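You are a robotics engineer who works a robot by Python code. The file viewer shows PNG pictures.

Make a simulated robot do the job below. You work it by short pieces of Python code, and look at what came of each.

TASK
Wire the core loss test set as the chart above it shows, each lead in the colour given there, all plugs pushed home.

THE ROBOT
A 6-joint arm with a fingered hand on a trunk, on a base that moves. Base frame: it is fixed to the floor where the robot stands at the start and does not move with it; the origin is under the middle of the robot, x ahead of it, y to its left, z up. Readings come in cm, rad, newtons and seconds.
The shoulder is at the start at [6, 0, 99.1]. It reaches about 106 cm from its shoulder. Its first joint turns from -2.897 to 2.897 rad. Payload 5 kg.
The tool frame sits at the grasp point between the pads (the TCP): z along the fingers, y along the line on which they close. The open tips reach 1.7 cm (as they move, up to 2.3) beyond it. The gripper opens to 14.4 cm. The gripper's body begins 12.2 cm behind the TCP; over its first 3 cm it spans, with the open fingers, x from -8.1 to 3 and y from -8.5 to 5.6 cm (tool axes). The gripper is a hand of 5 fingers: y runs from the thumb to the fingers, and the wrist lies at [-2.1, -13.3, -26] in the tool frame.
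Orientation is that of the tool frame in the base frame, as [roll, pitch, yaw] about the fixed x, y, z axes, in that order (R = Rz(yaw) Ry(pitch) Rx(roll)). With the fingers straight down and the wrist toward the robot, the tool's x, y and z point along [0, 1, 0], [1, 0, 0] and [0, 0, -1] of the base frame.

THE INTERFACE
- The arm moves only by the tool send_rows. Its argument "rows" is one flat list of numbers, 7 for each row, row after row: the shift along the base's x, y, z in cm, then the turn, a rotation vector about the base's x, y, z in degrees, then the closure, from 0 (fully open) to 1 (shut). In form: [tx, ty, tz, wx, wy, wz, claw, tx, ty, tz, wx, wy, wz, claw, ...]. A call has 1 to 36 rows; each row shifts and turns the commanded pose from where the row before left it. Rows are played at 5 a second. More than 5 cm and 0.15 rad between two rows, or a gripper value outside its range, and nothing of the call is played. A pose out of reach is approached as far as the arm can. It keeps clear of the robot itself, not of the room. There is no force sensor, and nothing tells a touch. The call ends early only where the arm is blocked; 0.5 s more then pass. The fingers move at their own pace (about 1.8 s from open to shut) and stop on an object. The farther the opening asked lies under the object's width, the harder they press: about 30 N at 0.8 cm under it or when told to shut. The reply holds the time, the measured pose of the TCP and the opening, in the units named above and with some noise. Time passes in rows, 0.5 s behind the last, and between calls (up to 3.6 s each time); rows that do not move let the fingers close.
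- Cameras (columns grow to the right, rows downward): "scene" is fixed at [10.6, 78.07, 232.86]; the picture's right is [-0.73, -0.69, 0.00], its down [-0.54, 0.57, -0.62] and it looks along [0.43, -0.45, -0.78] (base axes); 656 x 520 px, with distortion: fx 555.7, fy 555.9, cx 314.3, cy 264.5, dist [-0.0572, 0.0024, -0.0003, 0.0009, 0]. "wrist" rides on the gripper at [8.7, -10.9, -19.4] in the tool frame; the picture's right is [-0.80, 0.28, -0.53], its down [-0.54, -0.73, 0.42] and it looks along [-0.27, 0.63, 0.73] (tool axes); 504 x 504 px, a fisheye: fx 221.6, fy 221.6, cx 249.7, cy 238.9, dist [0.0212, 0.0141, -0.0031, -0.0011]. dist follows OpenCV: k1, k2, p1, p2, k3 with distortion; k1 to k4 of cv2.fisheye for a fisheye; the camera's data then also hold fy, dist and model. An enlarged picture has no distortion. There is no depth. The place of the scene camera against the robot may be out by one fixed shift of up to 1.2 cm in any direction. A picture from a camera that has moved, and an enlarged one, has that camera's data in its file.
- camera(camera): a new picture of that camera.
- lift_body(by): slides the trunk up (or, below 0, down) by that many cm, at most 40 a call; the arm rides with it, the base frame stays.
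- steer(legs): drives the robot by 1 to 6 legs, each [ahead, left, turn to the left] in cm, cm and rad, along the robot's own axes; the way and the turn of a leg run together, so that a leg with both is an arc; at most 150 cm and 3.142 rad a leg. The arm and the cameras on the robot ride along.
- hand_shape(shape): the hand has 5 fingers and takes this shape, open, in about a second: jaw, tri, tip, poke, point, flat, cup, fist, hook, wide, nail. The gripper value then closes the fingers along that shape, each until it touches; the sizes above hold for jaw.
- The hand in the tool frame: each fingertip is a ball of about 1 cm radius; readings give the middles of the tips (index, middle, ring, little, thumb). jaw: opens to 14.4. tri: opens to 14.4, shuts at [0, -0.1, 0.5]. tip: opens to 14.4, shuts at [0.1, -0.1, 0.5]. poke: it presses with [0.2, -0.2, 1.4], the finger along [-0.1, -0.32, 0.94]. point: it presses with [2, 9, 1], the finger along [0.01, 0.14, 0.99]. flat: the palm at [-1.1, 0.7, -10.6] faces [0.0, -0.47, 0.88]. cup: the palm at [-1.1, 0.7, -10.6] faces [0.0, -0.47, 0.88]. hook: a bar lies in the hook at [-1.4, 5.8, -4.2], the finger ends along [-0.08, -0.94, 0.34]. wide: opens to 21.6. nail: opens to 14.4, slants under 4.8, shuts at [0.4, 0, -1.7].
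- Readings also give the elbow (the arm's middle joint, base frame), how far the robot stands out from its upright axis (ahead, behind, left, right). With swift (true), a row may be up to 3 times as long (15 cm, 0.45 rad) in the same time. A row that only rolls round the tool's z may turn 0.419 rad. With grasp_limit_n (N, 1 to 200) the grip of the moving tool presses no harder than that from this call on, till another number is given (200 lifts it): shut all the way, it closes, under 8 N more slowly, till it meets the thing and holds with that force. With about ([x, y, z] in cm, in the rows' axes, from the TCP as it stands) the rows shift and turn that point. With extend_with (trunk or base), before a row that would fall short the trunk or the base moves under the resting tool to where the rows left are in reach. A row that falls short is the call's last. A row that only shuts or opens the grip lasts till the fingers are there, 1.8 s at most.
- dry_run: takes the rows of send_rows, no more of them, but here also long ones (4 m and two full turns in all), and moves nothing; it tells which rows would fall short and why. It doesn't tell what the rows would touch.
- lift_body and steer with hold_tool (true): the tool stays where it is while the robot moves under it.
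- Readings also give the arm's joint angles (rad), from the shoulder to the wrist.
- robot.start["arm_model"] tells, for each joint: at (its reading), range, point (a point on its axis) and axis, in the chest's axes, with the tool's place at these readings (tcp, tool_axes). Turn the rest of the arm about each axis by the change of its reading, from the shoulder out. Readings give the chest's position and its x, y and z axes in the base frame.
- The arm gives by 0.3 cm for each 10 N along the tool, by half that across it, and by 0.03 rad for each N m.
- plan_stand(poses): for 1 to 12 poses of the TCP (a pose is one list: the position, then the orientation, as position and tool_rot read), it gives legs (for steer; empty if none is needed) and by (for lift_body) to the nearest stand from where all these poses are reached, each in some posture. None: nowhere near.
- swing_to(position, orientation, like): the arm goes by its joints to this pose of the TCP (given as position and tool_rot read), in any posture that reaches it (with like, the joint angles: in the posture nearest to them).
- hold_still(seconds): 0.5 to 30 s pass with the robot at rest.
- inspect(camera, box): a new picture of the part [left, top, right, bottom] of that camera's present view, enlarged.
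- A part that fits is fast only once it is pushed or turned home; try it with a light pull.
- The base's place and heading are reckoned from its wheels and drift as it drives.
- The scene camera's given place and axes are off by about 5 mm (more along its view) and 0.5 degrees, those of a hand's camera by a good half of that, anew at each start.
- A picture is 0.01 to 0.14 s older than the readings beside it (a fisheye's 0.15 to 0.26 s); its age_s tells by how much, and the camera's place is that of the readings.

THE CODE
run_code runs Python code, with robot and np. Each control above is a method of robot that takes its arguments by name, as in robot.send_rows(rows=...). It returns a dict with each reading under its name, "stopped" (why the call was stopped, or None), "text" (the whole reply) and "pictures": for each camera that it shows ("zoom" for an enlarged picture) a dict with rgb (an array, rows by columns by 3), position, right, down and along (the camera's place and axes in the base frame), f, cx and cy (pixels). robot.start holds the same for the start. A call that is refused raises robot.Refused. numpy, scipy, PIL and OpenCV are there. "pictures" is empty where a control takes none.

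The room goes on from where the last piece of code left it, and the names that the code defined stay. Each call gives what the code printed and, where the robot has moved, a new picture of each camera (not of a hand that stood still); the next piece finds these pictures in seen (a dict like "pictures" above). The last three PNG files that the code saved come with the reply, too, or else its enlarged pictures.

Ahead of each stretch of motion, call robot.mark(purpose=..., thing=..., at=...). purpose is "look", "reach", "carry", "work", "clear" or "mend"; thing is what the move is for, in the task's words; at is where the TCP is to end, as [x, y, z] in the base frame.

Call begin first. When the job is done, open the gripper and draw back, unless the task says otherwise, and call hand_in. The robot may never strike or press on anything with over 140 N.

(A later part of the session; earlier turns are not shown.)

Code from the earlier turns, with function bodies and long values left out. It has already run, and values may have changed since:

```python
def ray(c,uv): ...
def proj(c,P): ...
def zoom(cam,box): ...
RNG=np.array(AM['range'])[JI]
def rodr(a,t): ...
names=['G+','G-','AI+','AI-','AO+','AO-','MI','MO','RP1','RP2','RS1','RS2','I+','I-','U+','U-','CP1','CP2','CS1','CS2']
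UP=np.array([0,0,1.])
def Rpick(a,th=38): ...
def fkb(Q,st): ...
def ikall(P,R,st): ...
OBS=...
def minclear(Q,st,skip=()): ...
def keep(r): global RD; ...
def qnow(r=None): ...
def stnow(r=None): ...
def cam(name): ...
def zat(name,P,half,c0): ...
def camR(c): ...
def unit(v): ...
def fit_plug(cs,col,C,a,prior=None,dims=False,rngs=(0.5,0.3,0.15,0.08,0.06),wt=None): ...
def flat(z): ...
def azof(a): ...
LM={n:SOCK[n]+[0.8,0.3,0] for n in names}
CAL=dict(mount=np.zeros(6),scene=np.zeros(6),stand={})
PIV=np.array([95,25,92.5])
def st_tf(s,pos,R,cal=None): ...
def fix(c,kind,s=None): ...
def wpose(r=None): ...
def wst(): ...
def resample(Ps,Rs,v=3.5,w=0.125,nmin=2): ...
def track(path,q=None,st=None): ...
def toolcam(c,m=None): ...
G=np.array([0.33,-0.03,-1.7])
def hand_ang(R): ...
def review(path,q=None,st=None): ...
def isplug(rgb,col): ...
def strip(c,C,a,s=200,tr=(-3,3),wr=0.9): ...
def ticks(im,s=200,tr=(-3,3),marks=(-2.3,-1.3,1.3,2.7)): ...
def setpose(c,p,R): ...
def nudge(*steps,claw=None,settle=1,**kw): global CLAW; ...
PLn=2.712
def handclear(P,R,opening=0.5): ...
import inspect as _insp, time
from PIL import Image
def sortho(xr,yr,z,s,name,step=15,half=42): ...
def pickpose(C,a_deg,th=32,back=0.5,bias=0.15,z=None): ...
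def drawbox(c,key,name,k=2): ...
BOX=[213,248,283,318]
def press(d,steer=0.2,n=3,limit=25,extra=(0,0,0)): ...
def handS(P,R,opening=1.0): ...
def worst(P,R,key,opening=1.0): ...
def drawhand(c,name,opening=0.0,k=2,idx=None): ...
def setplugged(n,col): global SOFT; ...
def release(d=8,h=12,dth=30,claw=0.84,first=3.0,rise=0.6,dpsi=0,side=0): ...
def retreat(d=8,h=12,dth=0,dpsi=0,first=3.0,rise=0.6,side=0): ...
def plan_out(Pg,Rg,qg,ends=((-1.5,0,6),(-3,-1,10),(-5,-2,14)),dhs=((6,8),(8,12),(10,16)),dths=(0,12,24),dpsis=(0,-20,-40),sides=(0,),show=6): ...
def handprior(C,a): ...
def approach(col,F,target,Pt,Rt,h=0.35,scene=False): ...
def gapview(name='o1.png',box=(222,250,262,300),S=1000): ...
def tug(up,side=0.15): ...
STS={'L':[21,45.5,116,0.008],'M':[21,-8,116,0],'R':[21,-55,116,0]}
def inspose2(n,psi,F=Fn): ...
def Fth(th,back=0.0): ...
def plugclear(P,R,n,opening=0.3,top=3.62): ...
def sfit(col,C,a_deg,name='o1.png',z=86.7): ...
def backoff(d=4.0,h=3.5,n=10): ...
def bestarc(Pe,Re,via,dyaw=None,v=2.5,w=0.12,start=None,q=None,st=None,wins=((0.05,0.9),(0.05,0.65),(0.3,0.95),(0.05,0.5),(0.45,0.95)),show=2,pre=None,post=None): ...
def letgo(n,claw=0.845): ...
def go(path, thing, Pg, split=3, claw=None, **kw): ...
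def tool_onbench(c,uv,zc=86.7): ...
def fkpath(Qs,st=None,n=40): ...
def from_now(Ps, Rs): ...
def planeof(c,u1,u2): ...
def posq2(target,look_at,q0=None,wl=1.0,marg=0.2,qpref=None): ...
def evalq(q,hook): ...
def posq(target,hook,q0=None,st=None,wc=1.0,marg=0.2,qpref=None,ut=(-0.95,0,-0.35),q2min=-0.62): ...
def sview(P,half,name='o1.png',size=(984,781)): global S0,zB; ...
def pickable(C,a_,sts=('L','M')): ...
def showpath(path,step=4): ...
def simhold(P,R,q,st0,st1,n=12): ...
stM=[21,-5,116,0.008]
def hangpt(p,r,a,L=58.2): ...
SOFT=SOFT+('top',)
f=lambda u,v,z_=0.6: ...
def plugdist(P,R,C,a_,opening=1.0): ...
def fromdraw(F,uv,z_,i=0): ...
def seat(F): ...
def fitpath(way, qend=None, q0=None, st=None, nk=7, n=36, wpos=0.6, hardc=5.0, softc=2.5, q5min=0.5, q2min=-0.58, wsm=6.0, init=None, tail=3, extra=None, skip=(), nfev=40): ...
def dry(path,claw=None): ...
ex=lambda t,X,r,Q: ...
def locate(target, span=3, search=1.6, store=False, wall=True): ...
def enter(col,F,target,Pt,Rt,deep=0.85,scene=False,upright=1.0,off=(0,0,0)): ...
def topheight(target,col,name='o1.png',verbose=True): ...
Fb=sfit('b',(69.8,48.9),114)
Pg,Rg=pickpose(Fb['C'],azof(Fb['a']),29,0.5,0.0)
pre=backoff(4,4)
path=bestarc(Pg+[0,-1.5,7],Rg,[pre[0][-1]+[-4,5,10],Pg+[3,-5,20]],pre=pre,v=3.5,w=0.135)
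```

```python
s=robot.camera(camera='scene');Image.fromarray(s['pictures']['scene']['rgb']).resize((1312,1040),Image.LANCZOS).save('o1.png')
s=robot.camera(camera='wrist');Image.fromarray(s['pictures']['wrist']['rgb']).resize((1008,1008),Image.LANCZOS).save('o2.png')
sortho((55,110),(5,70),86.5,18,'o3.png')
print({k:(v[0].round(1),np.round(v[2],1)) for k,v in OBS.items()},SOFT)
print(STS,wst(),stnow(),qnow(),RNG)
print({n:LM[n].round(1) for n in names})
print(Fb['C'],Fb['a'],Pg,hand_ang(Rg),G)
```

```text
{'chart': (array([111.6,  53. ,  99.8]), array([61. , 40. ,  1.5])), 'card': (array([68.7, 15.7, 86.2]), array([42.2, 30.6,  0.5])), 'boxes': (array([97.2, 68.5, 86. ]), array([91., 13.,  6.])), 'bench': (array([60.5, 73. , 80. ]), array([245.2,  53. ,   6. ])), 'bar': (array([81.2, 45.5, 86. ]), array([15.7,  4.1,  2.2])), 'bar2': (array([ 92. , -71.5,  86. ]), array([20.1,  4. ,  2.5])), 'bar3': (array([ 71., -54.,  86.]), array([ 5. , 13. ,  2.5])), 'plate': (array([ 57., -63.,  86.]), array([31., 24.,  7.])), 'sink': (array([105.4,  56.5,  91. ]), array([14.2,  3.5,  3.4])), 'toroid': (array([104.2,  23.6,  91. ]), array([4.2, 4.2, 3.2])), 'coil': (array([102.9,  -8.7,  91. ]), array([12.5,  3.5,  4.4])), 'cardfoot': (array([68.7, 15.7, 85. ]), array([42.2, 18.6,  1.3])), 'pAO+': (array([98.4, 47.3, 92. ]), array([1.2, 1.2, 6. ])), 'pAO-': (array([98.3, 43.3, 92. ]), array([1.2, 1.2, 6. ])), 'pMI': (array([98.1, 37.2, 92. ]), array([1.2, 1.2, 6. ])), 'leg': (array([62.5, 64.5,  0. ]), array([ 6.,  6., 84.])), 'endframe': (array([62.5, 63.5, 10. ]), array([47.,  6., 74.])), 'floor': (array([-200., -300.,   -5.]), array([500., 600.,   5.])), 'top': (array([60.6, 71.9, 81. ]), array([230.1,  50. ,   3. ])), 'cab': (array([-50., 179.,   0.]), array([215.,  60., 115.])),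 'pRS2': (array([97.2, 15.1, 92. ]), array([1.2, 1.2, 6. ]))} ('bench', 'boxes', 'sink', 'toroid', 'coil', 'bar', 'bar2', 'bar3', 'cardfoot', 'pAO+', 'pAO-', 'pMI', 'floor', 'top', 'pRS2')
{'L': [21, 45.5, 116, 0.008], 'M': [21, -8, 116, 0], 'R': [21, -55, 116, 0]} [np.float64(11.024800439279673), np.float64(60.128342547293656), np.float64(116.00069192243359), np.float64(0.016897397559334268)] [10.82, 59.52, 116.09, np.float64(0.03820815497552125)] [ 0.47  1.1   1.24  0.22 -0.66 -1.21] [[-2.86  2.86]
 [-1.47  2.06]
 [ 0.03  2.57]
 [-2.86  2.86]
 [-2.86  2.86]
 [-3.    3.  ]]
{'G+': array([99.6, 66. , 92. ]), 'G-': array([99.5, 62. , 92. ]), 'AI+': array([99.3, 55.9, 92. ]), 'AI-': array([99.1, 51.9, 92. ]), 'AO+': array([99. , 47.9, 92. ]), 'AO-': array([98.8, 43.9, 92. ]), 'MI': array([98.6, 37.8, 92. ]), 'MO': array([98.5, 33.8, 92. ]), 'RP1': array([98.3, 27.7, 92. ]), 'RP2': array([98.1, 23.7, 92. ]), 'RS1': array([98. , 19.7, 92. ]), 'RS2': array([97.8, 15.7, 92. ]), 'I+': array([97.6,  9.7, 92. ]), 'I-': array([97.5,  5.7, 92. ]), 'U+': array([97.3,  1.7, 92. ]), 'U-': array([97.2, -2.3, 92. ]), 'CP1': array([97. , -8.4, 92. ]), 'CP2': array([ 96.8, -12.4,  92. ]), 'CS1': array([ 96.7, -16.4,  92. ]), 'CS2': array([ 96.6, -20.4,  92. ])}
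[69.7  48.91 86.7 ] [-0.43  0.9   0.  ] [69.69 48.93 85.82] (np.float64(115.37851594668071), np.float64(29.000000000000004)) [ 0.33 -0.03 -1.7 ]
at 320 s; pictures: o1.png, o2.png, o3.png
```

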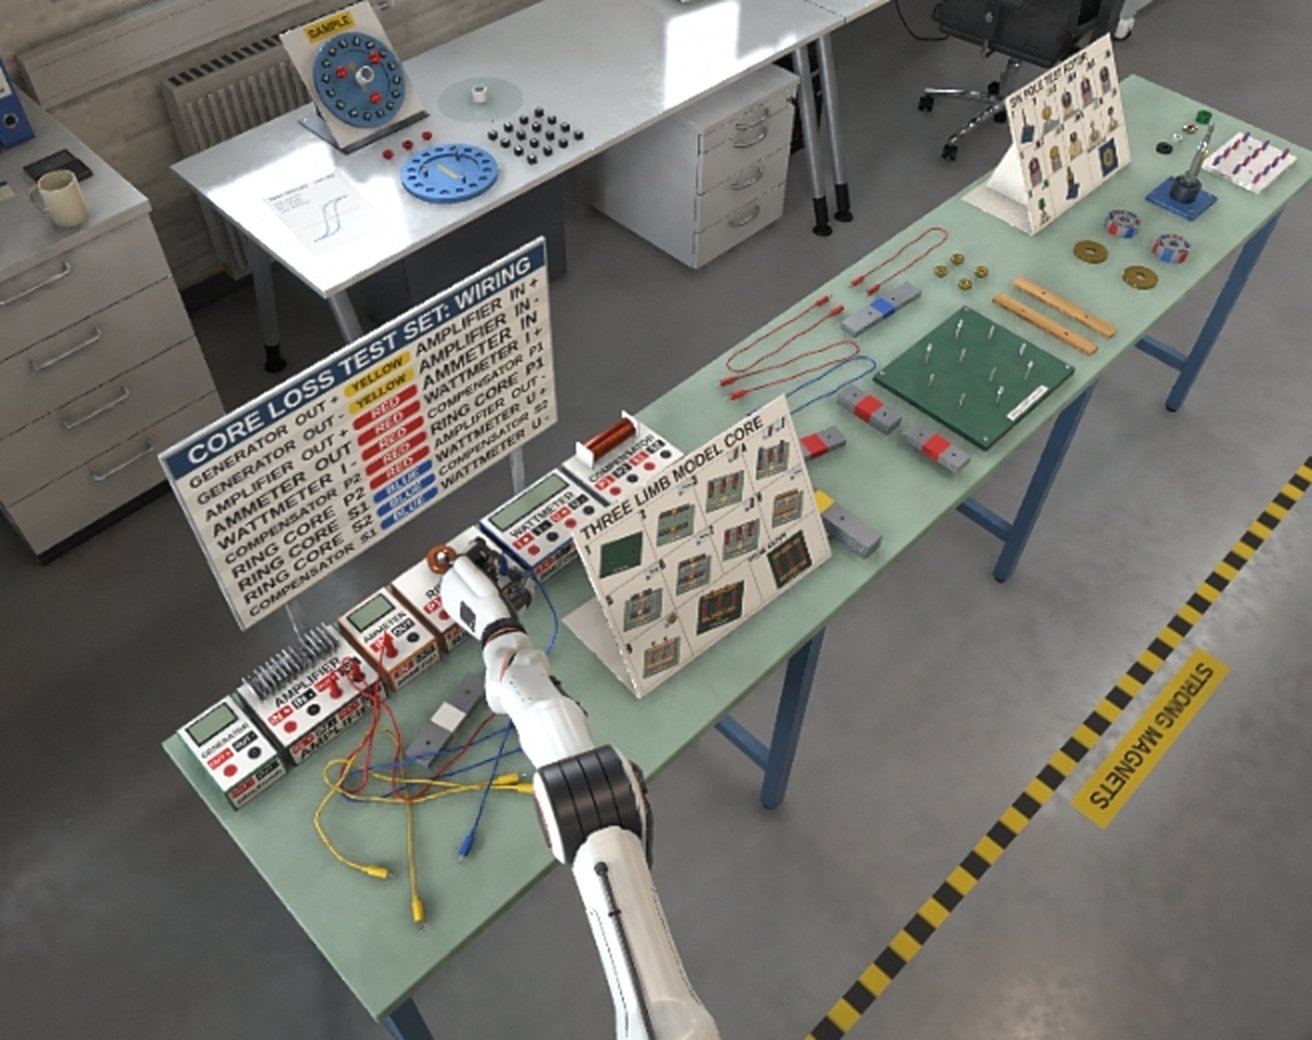

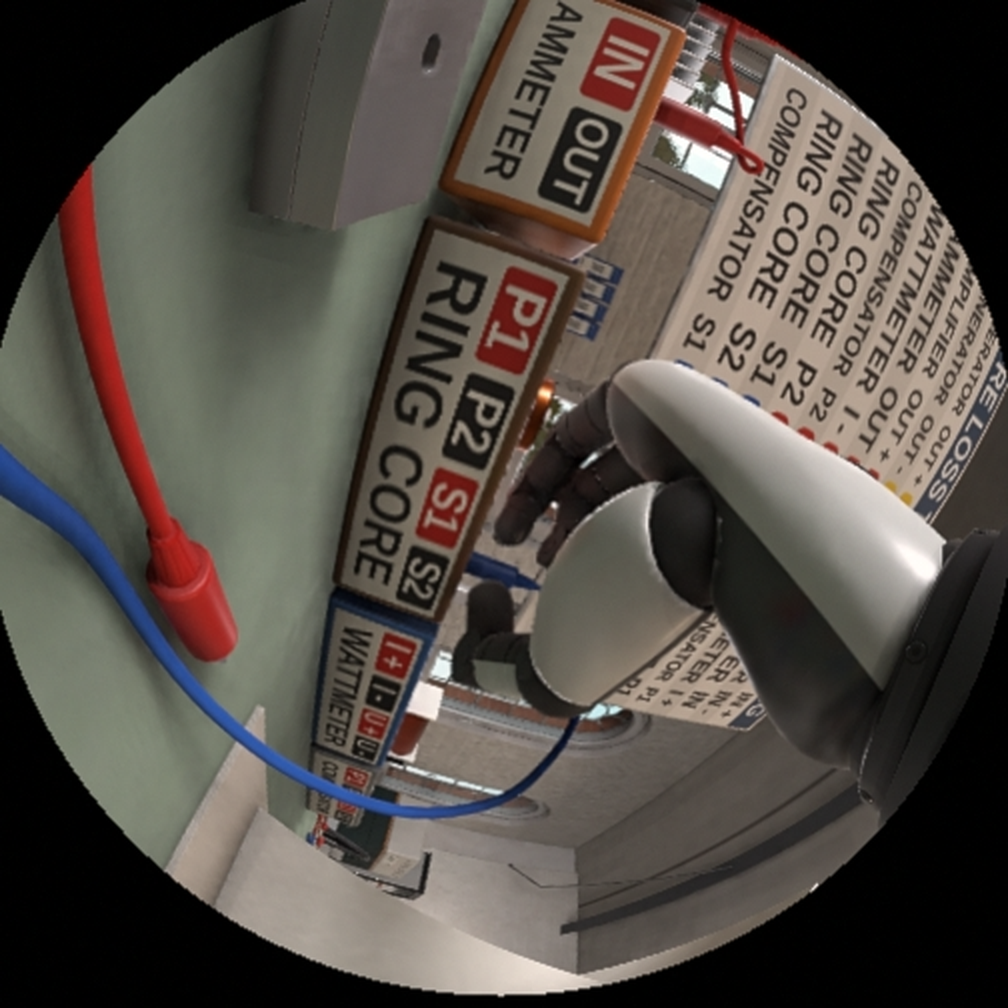

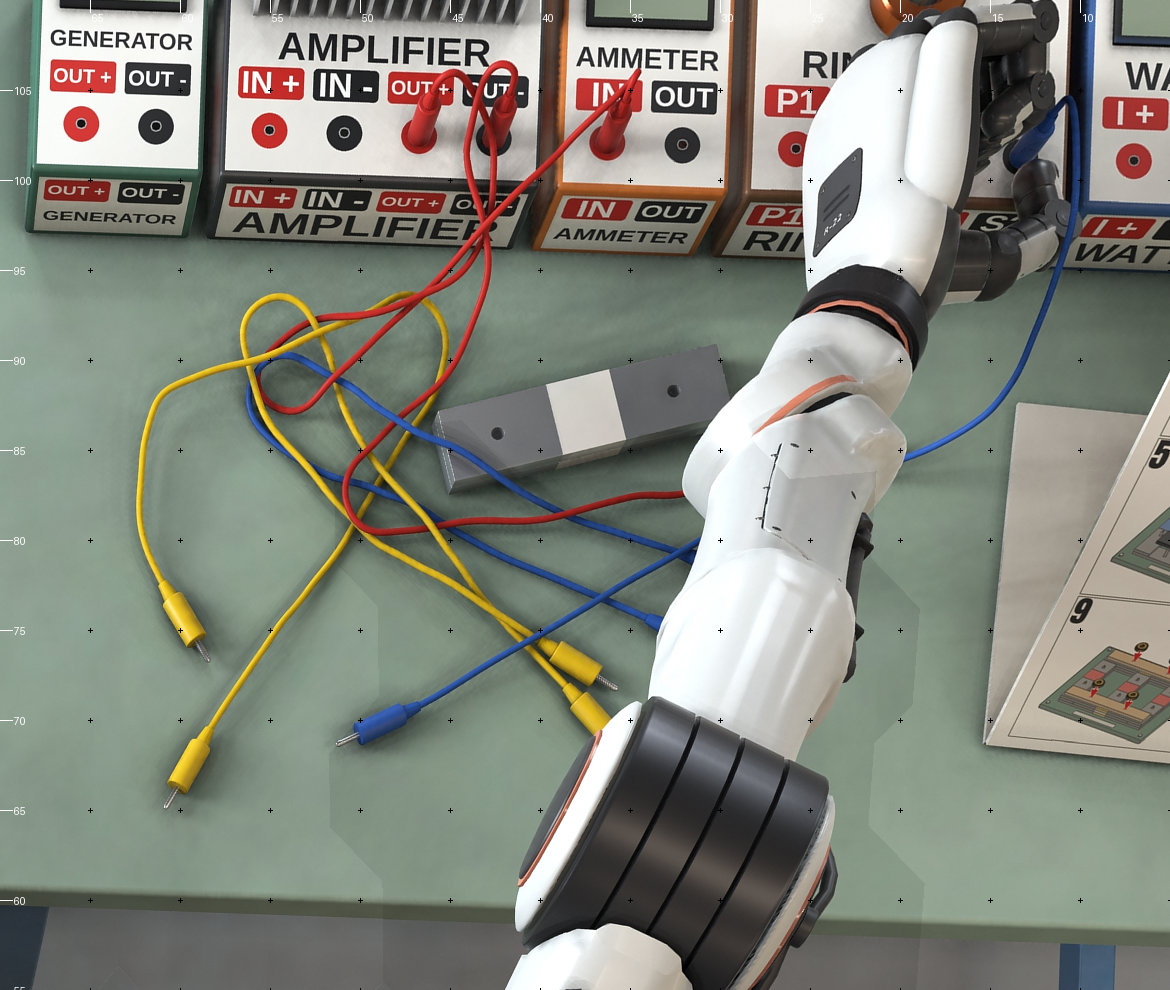

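```python
pre=backoff(4,4);Q0,ok=track(resample(*pre,1.5,0.1));print(ok,Q0[-1])
Ph=Pg+np.array([0,0,7.0]);qs=ikall(Ph,Rg,wst());print(np.round(qs,2))
qe=[q for q in qs if q[4]<0 and q[0]>0 and q[1]>0][0];print(qe)
Ps,Rs,Q=fitpath([[88,30,106],[77,43,103]],qe,Q0[-1])
Ps=pre[0][:-1]+Ps;Rs=pre[1][:-1]+Rs
path=resample(Ps,Rs,2.5,0.13);review(path);showpath(path,3);print(dry(path))
qM=simhold(Ph,Rg,qe,wst(),[21,-10,116,0])
```

```text
True [ 0.43  0.96  1.42  0.3  -0.69 -1.25]
[[ 0.59  0.66  1.73 -1.83 -1.23  2.  ]
 [ 0.59  0.66  1.73  0.63  1.23 -1.82]]
[ 0.59  0.66  1.73 -1.83 -1.23  2.  ]
cost 4.4 pos err 0.0
ok True 26 / 26 qend [ 0.59  0.66  1.73 -1.83 -1.23  2.  ] min|q5| 0.66 maxstep [0.03 0.07 0.09 0.13 0.05 0.18] lim 0.68 {'boxes': 0.8, 'bench': 2.6, 'bar': 4.1, 'toroid': 2.0, 'pMI': 6.8, 'top': 4.6, 'pRS2': 0.2}
[97. 17. 94.] [114. -73.] [ 0.46  1.09  1.26  0.23 -0.66 -1.22]
[95. 21. 98.] [115. -72.] [ 0.43  0.92  1.47  0.23 -0.72 -1.16]
[ 92.  25. 103.] [124. -66.] [ 0.5   0.73  1.7  -0.15 -0.85 -0.63]
[ 88.  30. 106.] [131. -58.] [ 0.59  0.6   1.83 -0.51 -0.99 -0.1 ]
[ 84.  35. 106.] [134. -44.] [ 0.65  0.53  1.88 -0.84 -1.1   0.37]
[ 80.  40. 105.] [131. -24.] [ 0.67  0.5   1.88 -1.12 -1.17  0.8 ]
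[ 76.  44. 102.] [125.   1.] [ 0.66  0.52  1.85 -1.39 -1.21  1.24]
[73. 47. 98.] [119.  19.] [ 0.63  0.59  1.78 -1.63 -1.23  1.66]
[70. 48. 95.] [116.  28.] [ 0.59  0.65  1.73 -1.82 -1.23  1.98]
True
[[ 0.59  0.66  1.73 -1.83 -1.23  2.  ]
 [ 0.38  0.51  1.99 -1.71 -1.02  1.89]
 [ 0.11  0.42  2.15 -1.54 -0.83  1.81]
 [-0.19  0.39  2.19 -1.32 -0.64  1.74]
 [-0.48  0.44  2.11 -1.13 -0.45  1.69]
 [-0.73  0.55  1.91 -1.05 -0.26  1.72]] min|q5| 0.16 clear 16.8
at 320 s; pictures: scene, wrist
```

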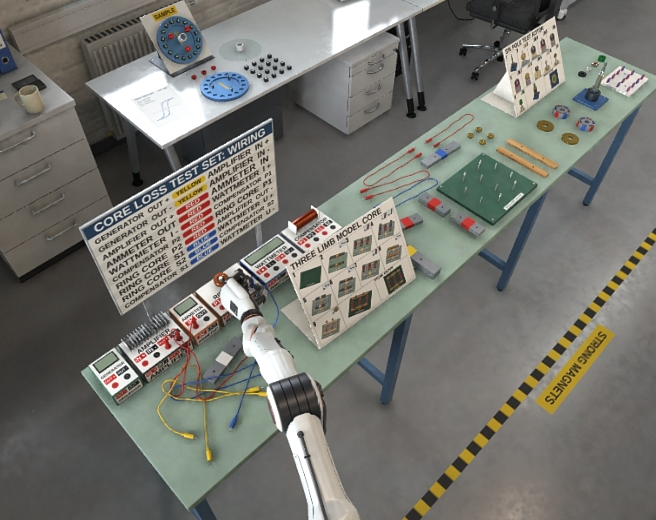

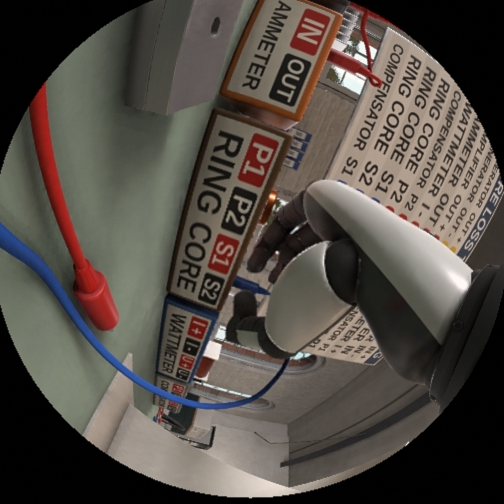

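```python
sortho((70,112),(-115,-15),86.5,13,'o1.png')
print(OBS['card'],OBS['cardfoot']); print(RD['text'])
```

```text
(array([68.7, 15.7, 86.2]), array([[-0.1 , -0.99,  0.  ],
       [ 0.48, -0.05,  0.88],
       [ 0.87, -0.09, -0.48]]), array([42.23, 30.65,  0.5 ])) (array([68.7, 15.7, 85. ]), array([[-0.1 , -0.99,  0.  ],
       [ 0.99, -0.1 ,  0.  ],
       [ 0.  ,  0.  ,  1.  ]]), array([42.23, 18.6 ,  1.3 ]))
t: 319.5
position: [99.01, 16.4, 93.42]
tool_rot: [2.97, 1.262, 1.842]
gripper_width: 2.19
shape: nail
fingertips: [[0.38, 2.22, -1.58], [-1.2, -0.52, -6.75], [-3.44, -0.9, -8.12], [-5.21, -1.05, -8.92], [0.33, -2.33, -1.74]]
joint angles: [0.469, 1.1, 0.0, 1.244, 0.22, -0.656, -1.21]
elbow: [47.05, 45.94, 128.6]
joints allow a turn about the tool's z of: [1.571, -0.524]
trunk travel left (down, up): [-57.1, 1.9]
robot x, y, heading: [10.55, 59.66, 0.037]
stands out: [92.2, 31.9, 31.9, 48.5]
chest position: [10.82, 59.52, 116.09]
chest axes: [[0.9993, 0.0382, -0.0017], [-0.0382, 0.9993, 0.0007], [0.0017, -0.0006, 1.0]]
at 320 s; pictures: o1.png
```

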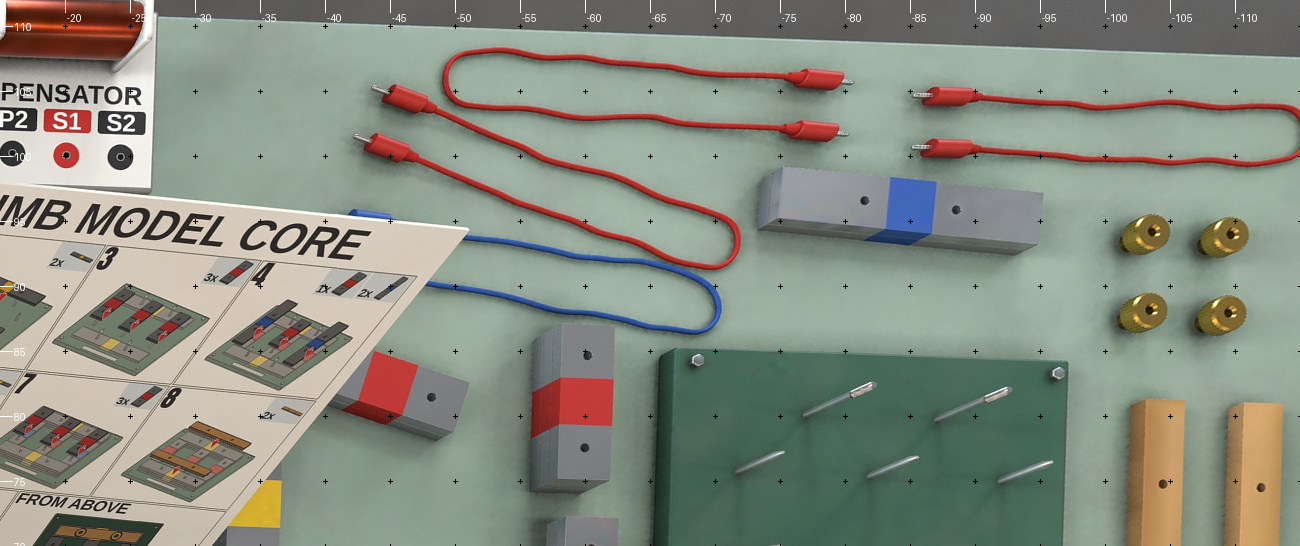

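```python
Fq=Fth(27,0.3)
def scanst(P,R,ys,x=21,z=116):
    s=''
    for y in ys:
        st=[x,y,z,0];cs_=[minclear(q[None],st,SOFT)[1] for q in ikall(P,R,st) if abs(q[4])>0.25 and min((q-RNG[:,0]).min(),(RNG[:,1]-q).min())>0.1]
        s+=' %4s'%(('%.0f'%min(9,max(cs_))) if cs_ else '-')
    return s
ys=[45,35,25,15,5,-5,-15,-25,-35,-45,-55,-65,-75]
print(' '*30,''.join(' %4d'%y for y in ys))
for n,psis in dict(CS2=(190,205,220,235),CS1=(205,220,230,240),CP2=(220,230,240),CP1=(220,230,240),**{'U-':(60,70,80),'U+':(70,80),'I-':(80,90),'I+':(80,90,100)}).items():
    for psi in psis:
        P,R=inspose2(n,psi,Fq);o,pl=handclear(P,R,0.3);k=min((k for k in o if k!='boxes' and not k.startswith('p')),key=o.get)
        print('%-4s %3d %-8s %5.1f %5s'%(n,psi,k,o[k],''),'  ',scanst(P,R,ys),[m for m in names if m!=n and plugclear(P,R,m)[0]<0.1])
```

```text
45   35   25   15    5   -5  -15  -25  -35  -45  -55  -65  -75
CS2  190 card       3.2              -    -    -    1    2    3    3    3    3    3    3    3    3 []
CS2  205 coil       4.9              -    -    -    -    3    4    6    7    7    7    7    7    7 []
CS2  220 coil       3.7              -    -    -    -    -    4    6    8    9    9    9    9    9 []
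CS2  235 coil       2.5              -    -    -    -    -    -    5    8    9    9    9    9    9 []
CS1  205 coil       3.3              -    -    -    -   -0    1    2    3    4    5    5    5    5 ['CS2']
CS1  220 coil       2.1              -    -    -    -    -    1    4    6    7    8    9    9    9 ['CS2']
CS1  230 coil       1.4              -    -    -    -    -    0    4    6    8    9    9    9    9 []
CS1  240 coil       0.7              -    -    -    -    -    -    1    5    8    9    9    9    - []
CP2  220 coil       2.1              -    -    -    -   -3   -1    1    2    3    4    5    6    7 ['CS1', 'CS2']
CP2  230 coil       1.4              -    -    -    -    -   -2    1    3    5    6    8    9    9 ['CS2']
CP2  240 coil       0.7              -    -    -    -    -    -   -0    3    5    7    8    9    - []
CP1  220 coil       2.1              -    -    -    -   -3   -2   -2   -1    0    1    2    3    4 ['CP2', 'CS1']
CP1  230 coil       1.4              -    -    -    -    -   -3   -1    1    2    4    5    6    - ['CS1']
CP1  240 coil       0.7              -    -    -    -    -    -   -1    1    3    4    6    -    - []
U-    60 chart      3.8              4    4    4    2    0   -2    -    -    -    -    -    -    - ['RP2', 'RS1']
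U-    70 chart      4.7              5    4    3    2    1   -0   -2    -    -    -    -    -    - []
U-    80 chart      5.7              3    2    2    1    0   -1   -2   -4    -    -    -    -    - []
U+    70 chart      4.7              5    5    5    5    4    2    -    -    -    -    -    -    - []
U+    80 chart      5.7              6    6    6    5    3    2    1    -    -    -    -    -    - []
I-    80 toroid     4.8              6    6    6    6    6    6    3    -    -    -    -    -    - []
I-    90 toroid     5.3              6    6    6    6    6    5    4    -    -    -    -    -    - []
I+    80 toroid     2.4              6    6    6    6    6    6    -    -    -    -    -    -    - []
I+    90 toroid     2.6              7    7    7    7    7    7    6    -    -    -    -    -    - []
I+   100 toroid     3.3              7    7    7    7    7    7    6    4    -    -    -    -    - []
at 320 s; pictures: none, as the robot has not moved
```

```python
def bestpick(C,a_,ys=(-15,-30,-45,-55,-70,-85),th=28,x=21):
    P,R=pickpose(np.array([C[0],C[1],86.7]),a_,th);o,_=handclear(P,R,1.0);m=min(v for k,v in o.items() if k not in('bench','top','cardfoot'));b=[]
    for y in ys:
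        st=[x,y,116,0];cs_=[minclear(q[None],st,SOFT)[1] for q in ikall(P,R,st) if abs(q[4])>0.25 and min((q-RNG[:,0]).min(),(RNG[:,1]-q).min())>0.1]
        if cs_ and max(cs_)>2: b.append(y)
    return ('%d..%d'%(b[0],b[-1]) if b else '-')+('!' if m<0.5 else '')
azs=list(range(-150,181,30));print(' '*12,''.join('%10d'%a for a in azs))
for C in [(104,-34),(104,-45),(104,-77),(100,-77),(96,-34),(96,-45),(96,-55),(88,-36),(88,-45),(88,-55)]:
    print('%-12s'%(C,),''.join('%10s'%bestpick(C,a) for a in azs))
for n in ['CP1']:
    P,R=pickpose(np.array([104,-77,86.7]),90,28);print(fkb(np.array(ikall(P,R,[21,-85,116,0])),[21,-85,116,0])[2][0].round(1))
```

```text
-150      -120       -90       -60       -30         0        30        60        90       120       150       180
(104, -34)            -        -!        -!        -!         -         -         -  -15..-85  -15..-85  -30..-70         -         -
(104, -45)            -         -         -         -         -  -70..-70  -30..-85  -15..-85  -30..-70  -45..-85         -         -
(104, -77)            -         -         -         - -45..-70! -30..-85!  -30..-85  -45..-55  -55..-85  -85..-85         -         -
(100, -77)            -        -!        -!        -! -30..-85! -15..-85! -70..-85! -30..-70! -45..-85! -70..-85!         -         -
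(96, -34)             -        -!        -!         -         -         -         -  -15..-85  -15..-55  -15..-85  -45..-55         -
(96, -45)             -         -         -         -         -         -  -30..-85  -15..-85  -15..-70  -30..-85  -55..-70         -
(96, -55)             -         -         -  -30..-55  -30..-70  -15..-85  -45..-85  -15..-85  -30..-70  -45..-85  -70..-85         -
(88, -36)             -         -         -         -         -        -!         -         -  -15..-70  -15..-85  -30..-85  -45..-55
(88, -45)             -         -         -         -         -         -  -15..-85  -15..-85  -15..-70  -15..-85  -30..-85  -45..-70
(88, -55)             -         - -30..-55! -30..-70! -30..-85! -15..-85!        -!        -! -15..-85! -30..-85!  -45..-85  -55..-70
[[ 27.  -85.   98.9]
 [ 27.  -85.  116. ]
 [ 58.1 -88.  133. ]
 [ 70.3 -89.2 126.9]
 [ 90.5 -91.1 107.8]
 [ 94.7 -88.5 102.8]]
at 320 s; pictures: none, as the robot has not moved
```

```python
for th,back in ((27,0.3),(20,0.3),(27,0.7)):
  Fq=Fth(th,back);print('theta',th,'back',back)
  for psi in (215,220,225,230,235,240,245,250):
    P,R=inspose2('CP1',psi,Fq);o,pl=handclear(P,R,0.3);o2,_=handclear(P,R,1.2)
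    print(psi,'coil %.1f %.1f card %.1f'%(o['coil'],o2['coil'],o['card']),' '.join('%s %.1f/%.1f(%d)'%(m,plugclear(P,R,m,0.3)[0],plugclear(P,R,m,1.2)[0],plugclear(P,R,m,0.3)[1]) for m in ('U-','CP2','CS1','CS2')), scanst(P,R,[-35,-45,-55,-65]))
sview(np.array([103,-15,93]),14)
```

```text
theta 27 back 0.3
215 coil 2.5 2.0 card 7.2 U- 3.9/3.5(1) CP2 -0.5/-0.2(7) CS1 -0.6/-0.6(10) CS2 2.1/1.7(10)    -1    0    1    2
220 coil 2.1 1.5 card 8.6 U- 4.1/3.7(0) CP2 -0.2/0.1(7) CS1 -0.7/-0.6(10) CS2 2.0/1.7(10)     0    1    2    3
225 coil 1.7 1.1 card 9.7 U- 4.3/4.0(0) CP2 0.1/0.3(7) CS1 -0.6/-0.3(10) CS2 1.6/1.6(11)     2    2    3    4
230 coil 1.4 0.7 card 10.6 U- 4.5/4.2(0) CP2 0.4/0.5(7) CS1 -0.2/0.2(10) CS2 1.0/1.0(11)     2    4    5    6
235 coil 1.0 0.3 card 11.4 U- 4.6/4.4(0) CP2 0.7/0.8(7) CS1 0.4/0.8(10) CS2 0.5/0.5(11)     2    4    5    7
240 coil 0.7 -0.1 card 11.7 U- 4.8/4.7(0) CP2 0.9/1.0(6) CS1 0.9/0.9(11) CS2 0.4/0.4(11)     3    4    6    -
245 coil 0.4 -0.4 card 12.0 U- 4.9/4.9(0) CP2 1.0/1.0(13) CS1 1.0/1.0(11) CS2 0.5/0.5(11)     2    4    6    -
250 coil 0.2 -0.7 card 12.4 U- 5.1/5.1(0) CP2 0.8/0.8(13) CS1 1.2/1.2(11) CS2 0.9/0.9(11)     1    3    -    -
theta 20 back 0.3
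215 coil 2.6 2.1 card 7.3 U- 4.0/3.5(1) CP2 -0.6/-0.2(7) CS1 -0.8/-0.8(10) CS2 1.8/1.4(10)    -1    0    2    3
220 coil 2.2 1.6 card 8.8 U- 4.1/3.7(0) CP2 -0.3/0.1(7) CS1 -1.2/-1.0(10) CS2 1.6/1.3(10)     0    2    3    4
225 coil 1.8 1.1 card 9.9 U- 4.3/4.0(0) CP2 0.0/0.3(7) CS1 -1.1/-0.7(10) CS2 1.1/1.1(11)     2    3    4    5
230 coil 1.4 0.7 card 10.8 U- 4.5/4.2(0) CP2 0.3/0.5(7) CS1 -0.6/-0.2(10) CS2 0.3/0.3(11)     2    3    5    6
235 coil 1.1 0.3 card 11.2 U- 4.6/4.4(0) CP2 0.6/0.8(7) CS1 0.1/0.5(10) CS2 -0.4/-0.4(11)     2    4    6    8
240 coil 0.8 -0.0 card 11.6 U- 4.8/4.6(0) CP2 0.9/1.0(6) CS1 0.6/0.6(11) CS2 -0.7/-0.7(11)     3    4    6    -
245 coil 0.5 -0.4 card 12.0 U- 4.9/4.9(0) CP2 0.7/0.7(13) CS1 0.6/0.6(11) CS2 -0.6/-0.6(11)     2    4    7    -
250 coil 0.2 -0.7 card 12.5 U- 5.1/5.1(0) CP2 0.5/0.5(13) CS1 0.9/0.9(11) CS2 -0.1/-0.1(11)     2    4    -    -
theta 27 back 0.7
215 coil 2.5 2.0 card 7.0 U- 3.9/3.5(1) CP2 -0.5/-0.2(7) CS1 -0.2/-0.2(10) CS2 2.2/1.8(10)    -1    0    1    2
220 coil 2.1 1.5 card 8.4 U- 4.1/3.7(0) CP2 -0.2/0.1(7) CS1 -0.3/-0.2(10) CS2 2.1/1.8(10)     0    1    2    3
225 coil 1.7 1.1 card 9.5 U- 4.3/4.0(0) CP2 0.1/0.3(7) CS1 -0.2/-0.0(10) CS2 1.8/1.8(11)     2    2    3    4
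230 coil 1.4 0.7 card 10.4 U- 4.5/4.2(0) CP2 0.4/0.5(7) CS1 0.1/0.4(10) CS2 1.3/1.3(11)     2    4    5    6
235 coil 1.0 0.3 card 11.2 U- 4.6/4.4(0) CP2 0.7/0.8(7) CS1 0.6/1.0(10) CS2 0.9/0.9(11)     3    4    5    7
240 coil 0.7 -0.1 card 11.5 U- 4.8/4.7(0) CP2 0.9/1.0(6) CS1 1.2/1.2(10) CS2 0.7/0.7(11)     3    4    6    -
245 coil 0.4 -0.4 card 11.8 U- 4.9/4.9(0) CP2 1.1/1.3(6) CS1 1.3/1.3(11) CS2 0.9/0.9(11)     2    4    6    -
250 coil 0.2 -0.7 card 12.2 U- 5.1/5.1(0) CP2 1.1/1.1(13) CS1 1.5/1.5(11) CS2 1.2/1.2(11)     1    3    -    -
at 320 s; pictures: o1.png
```

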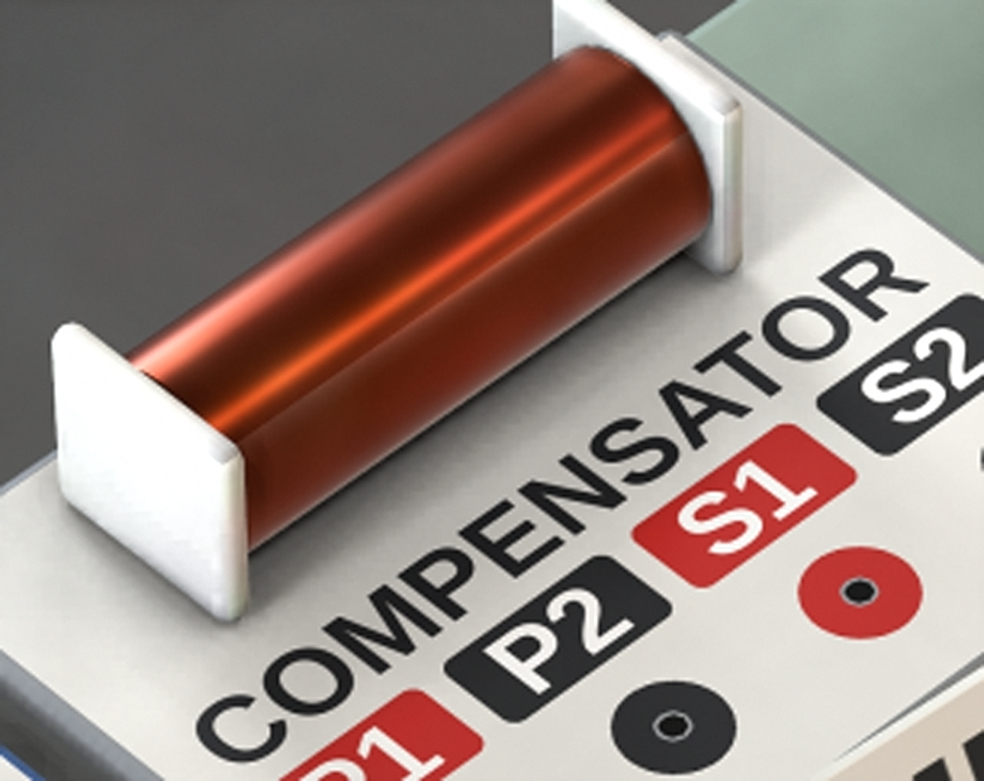

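```python
sortho((78,98),(40,62),86.4,48,'o1.png')
sortho((64,92),(20,52),86.4,36,'o2.png')
```

```text
at 320 s; pictures: o1.png, o2.png
```

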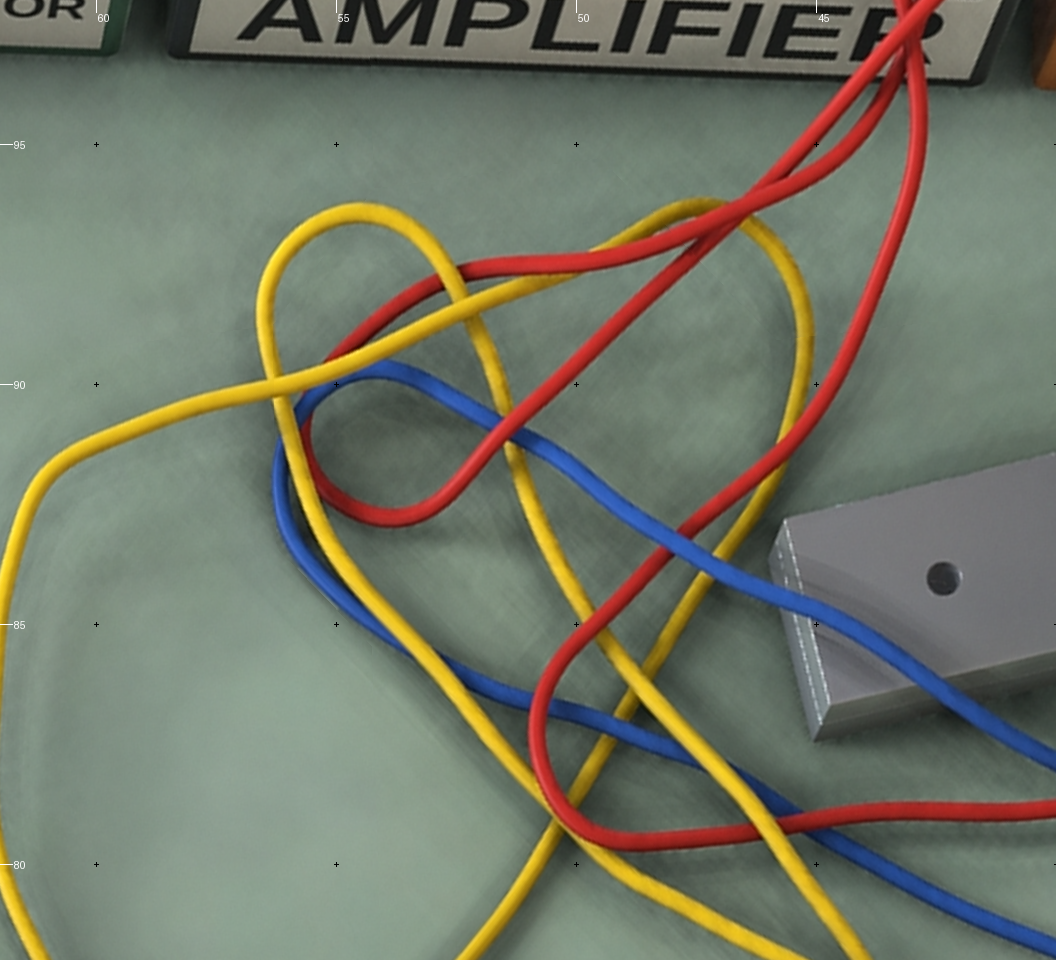

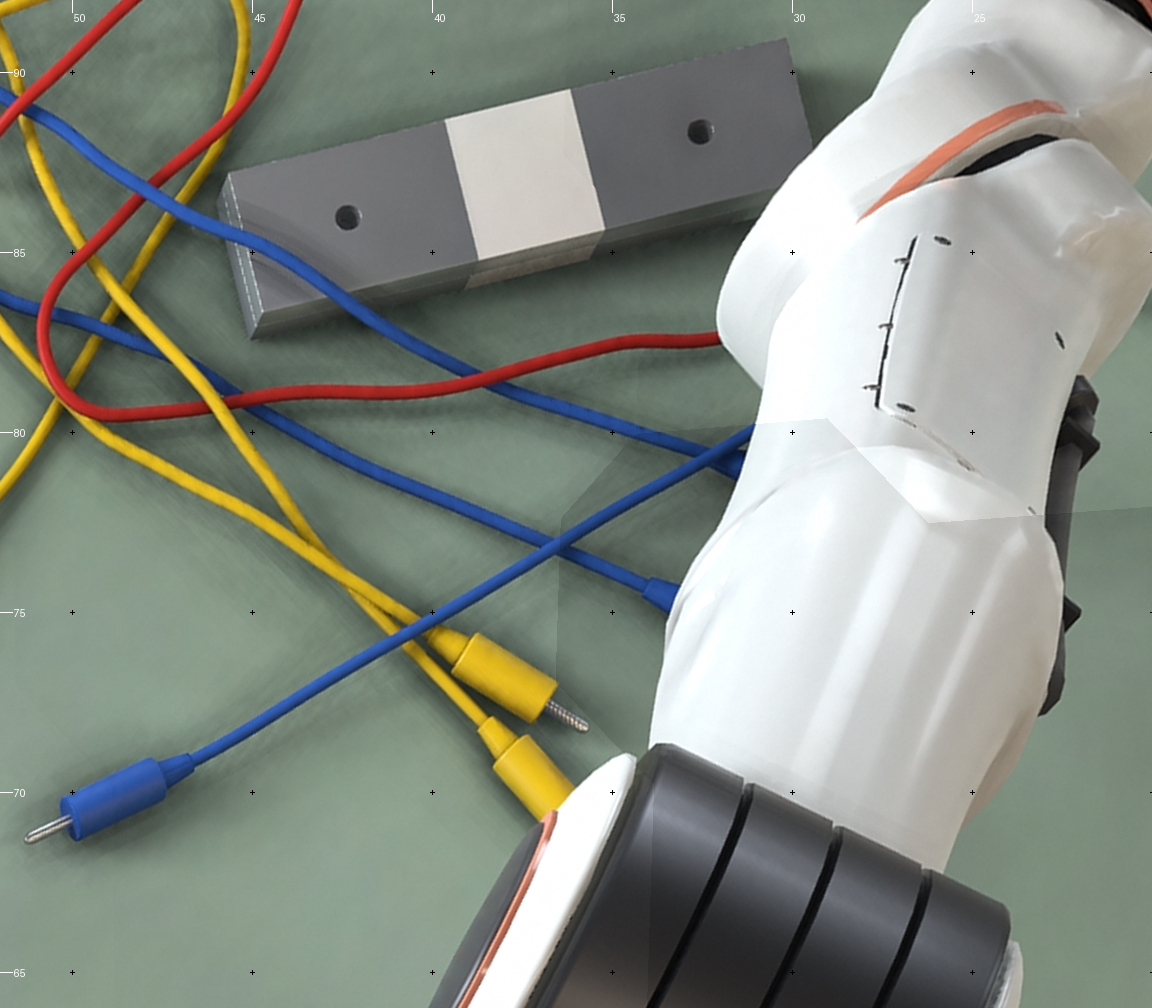

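```python
c0=fix(cam('scene'),'scene')
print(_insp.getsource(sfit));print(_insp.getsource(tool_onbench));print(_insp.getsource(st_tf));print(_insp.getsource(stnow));print(CAL,PIV)
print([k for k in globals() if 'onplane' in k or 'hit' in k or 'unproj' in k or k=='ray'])
Ff=sfit('red',(104.5,-88),90)
for st in ([19,-66,116,0],[19,-62,116,0],[19,-70,116,0]):
    P,R=pickpose(Ff['C'],azof(Ff['a']),28);print(st,[(q.round(2),minclear(q[None],st,SOFT)) for q in ikall(P,R,st)])
    for n,psi in (('CP1',228),('CP2',222),('CS1',218)):
        P,R=inspose2(n,psi,Fth(27,0.3));print('  ',n,[(q.round(2),minclear(q[None],st,SOFT)) for q in ikall(P,R,st)])
```

```text
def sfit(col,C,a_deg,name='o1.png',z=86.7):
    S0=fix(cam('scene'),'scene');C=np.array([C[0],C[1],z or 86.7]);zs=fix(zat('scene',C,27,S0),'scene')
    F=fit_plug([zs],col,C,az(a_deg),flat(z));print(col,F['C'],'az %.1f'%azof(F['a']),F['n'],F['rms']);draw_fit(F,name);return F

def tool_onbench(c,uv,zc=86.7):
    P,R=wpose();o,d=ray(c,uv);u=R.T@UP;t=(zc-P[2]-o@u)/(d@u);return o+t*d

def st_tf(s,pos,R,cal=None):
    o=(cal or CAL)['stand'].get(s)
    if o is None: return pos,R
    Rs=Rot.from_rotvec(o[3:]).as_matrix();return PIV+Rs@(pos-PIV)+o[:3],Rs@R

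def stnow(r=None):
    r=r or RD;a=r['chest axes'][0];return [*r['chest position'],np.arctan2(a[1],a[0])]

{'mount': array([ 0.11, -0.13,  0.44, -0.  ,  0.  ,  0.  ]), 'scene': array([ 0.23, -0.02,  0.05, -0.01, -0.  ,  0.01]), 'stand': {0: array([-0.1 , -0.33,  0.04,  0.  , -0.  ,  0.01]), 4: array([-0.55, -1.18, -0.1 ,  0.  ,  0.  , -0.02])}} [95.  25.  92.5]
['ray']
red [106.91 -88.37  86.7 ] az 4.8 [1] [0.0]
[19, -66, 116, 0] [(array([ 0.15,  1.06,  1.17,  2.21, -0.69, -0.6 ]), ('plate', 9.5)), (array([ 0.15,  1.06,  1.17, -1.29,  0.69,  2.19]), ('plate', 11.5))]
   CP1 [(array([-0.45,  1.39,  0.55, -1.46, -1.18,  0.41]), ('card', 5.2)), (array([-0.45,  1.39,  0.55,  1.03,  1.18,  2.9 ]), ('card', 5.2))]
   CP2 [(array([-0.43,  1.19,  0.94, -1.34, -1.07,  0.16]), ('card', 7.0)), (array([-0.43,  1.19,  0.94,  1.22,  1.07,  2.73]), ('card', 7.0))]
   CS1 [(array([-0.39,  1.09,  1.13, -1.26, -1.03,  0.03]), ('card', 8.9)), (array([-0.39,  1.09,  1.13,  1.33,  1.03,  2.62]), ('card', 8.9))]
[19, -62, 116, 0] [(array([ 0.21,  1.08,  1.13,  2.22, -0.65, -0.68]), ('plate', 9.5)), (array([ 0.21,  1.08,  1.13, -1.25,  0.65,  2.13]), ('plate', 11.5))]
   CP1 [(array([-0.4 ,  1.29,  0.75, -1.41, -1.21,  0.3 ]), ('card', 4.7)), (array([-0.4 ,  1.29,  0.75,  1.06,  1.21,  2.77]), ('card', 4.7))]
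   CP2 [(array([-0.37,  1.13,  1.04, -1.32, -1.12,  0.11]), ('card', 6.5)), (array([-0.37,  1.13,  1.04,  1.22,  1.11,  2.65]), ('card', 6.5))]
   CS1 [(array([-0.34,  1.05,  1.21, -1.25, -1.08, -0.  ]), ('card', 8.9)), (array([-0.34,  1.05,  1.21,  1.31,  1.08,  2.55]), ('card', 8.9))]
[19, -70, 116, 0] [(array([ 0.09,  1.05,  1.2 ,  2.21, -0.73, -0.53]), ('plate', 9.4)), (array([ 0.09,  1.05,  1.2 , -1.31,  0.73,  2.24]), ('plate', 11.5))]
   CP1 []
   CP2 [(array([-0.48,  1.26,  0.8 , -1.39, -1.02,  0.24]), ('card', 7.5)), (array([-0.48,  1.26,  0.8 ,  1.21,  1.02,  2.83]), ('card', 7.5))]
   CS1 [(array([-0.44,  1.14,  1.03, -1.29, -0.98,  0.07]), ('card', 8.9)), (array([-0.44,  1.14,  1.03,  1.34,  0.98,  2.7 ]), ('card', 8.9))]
at 320 s; pictures: o1.png
```

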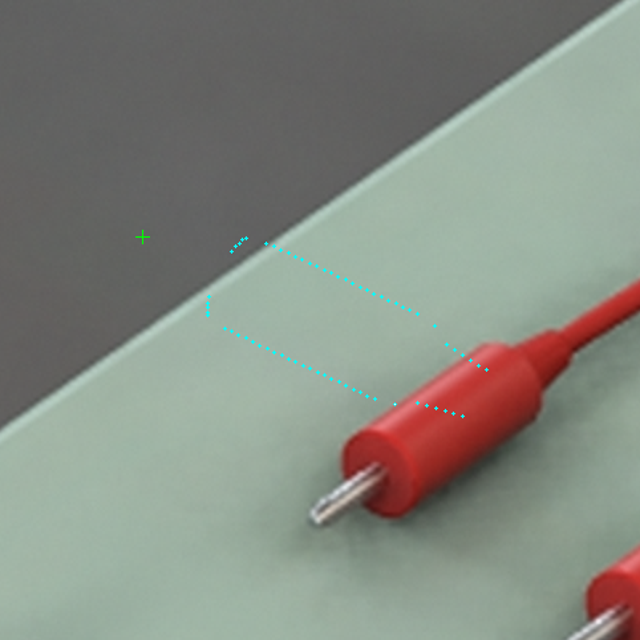

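```python
c0=fix(cam('scene'),'scene')
def onz(c,uv,z):
    o,d=ray(c,np.array(uv,float));return o+d*(z-o[2])/d[2]
for uv in [(385,402),(500,289),(585,204)]: print('leg foot',onz(c0,uv,0).round(1))
zs=fix(zat('scene',np.array([103,-87,86.7]),27,c0),'scene');Image.fromarray(zs['rgb']).save('o2.png');print(proj(zs,np.array([104.5,-88,86.7])),zs['rgb'].shape)
```

```text
leg foot [ 62.9 -22.5   0. ]
leg foot [  59.8 -113.4    0. ]
leg foot [  56.7 -204.2    0. ]
[312.53 233.39] (521, 656, 3)
at 320 s; pictures: o2.png
```

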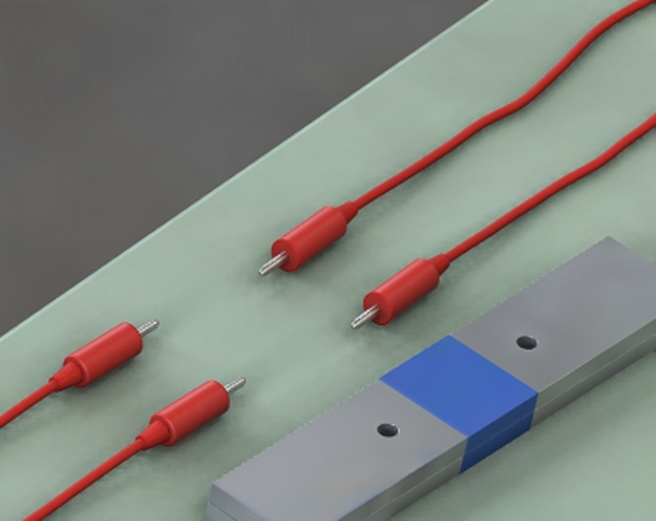

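```python
RP={}
for k,(u1,u2) in dict(fa=((288,254),(334,221)),fb=((378,308),(427,273)),ma=((130,336),(80,368)),mb=((217,395),(165,428))).items():
    p1=onz(zs,u1,86.6);p2=onz(zs,u2,86.6);print(k,((p1+p2)/2).round(2),round(azof(p1-p2),1),np.linalg.norm(p1-p2).round(2))
    F=fit_plug([zs],'red',(p1+p2)/2,unit(p1-p2),flat(86.65),rngs=(0.2,0.1,0.08));RP[k]=F;print('  ',F['C'],azof(F['a']),F['n'],F['rms'])
Ff=RP['fa'];Pg,Rg=pickpose(Ff['C'],azof(Ff['a']),28)
stR=[19,-64,116,0.0];st0=wst()
def ride(P,R,st_from,st_to):
    Rz=rodr([0,0,1],st_to[3]-st_from[3]);return np.array(st_to[:3])+Rz@(P-np.array(st_from[:3])),Rz@R
for up,back,th in ((36,10,28),(32,8,40),(30,12,50),(34,14,60)):
    Pt_=Pg+[-back,0,up];Rt_=Rpick(90,th)
    for q in ikall(Pt_,Rt_,stR):
        cl=[minclear(q[None],np.array(st0)*(1-t)+np.array(stR)*t,SOFT) for t in np.linspace(0,1,40)];print(up,back,th,q.round(2),min(cl,key=lambda x:x[1]),ride(Pt_,Rt_,stR,st0)[0].round(0))
```

```text
fa [104.47 -87.9   86.6 ] 88.5 2.57
   [104.47 -87.9   86.65] 88.48975470359171 [0] []
fb [100.49 -87.77  86.6 ] 87.9 2.71
   [100.49 -87.77  86.65] 87.94361164101177 [0] []
ma [105.83 -78.05  86.6 ] -94.3 2.53
   [105.83 -78.05  86.65] -94.3036068434097 [0] []
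mb [101.84 -77.6   86.6 ] -94.9 2.6
   [101.84 -77.6   86.65] -94.94580841797732 [0] []
36 10 28 [ 0.6   0.74  0.83  0.29  1.53 -0.98] ('card', 9.3) [ 87.  38. 122.]
32 8 40 [ 0.63  0.93  0.69  0.42  1.62 -1.  ] ('card', 5.4) [ 89.  38. 118.]
30 12 50 [ 0.7   0.87  0.92  0.55  1.67 -1.12] ('card', 2.5) [ 85.  37. 116.]
34 14 60 [ 0.74  0.87  0.92  0.59  1.82 -1.11] ('card', 3.9) [ 83.  37. 120.]
at 320 s; pictures: none, as the robot has not moved
```

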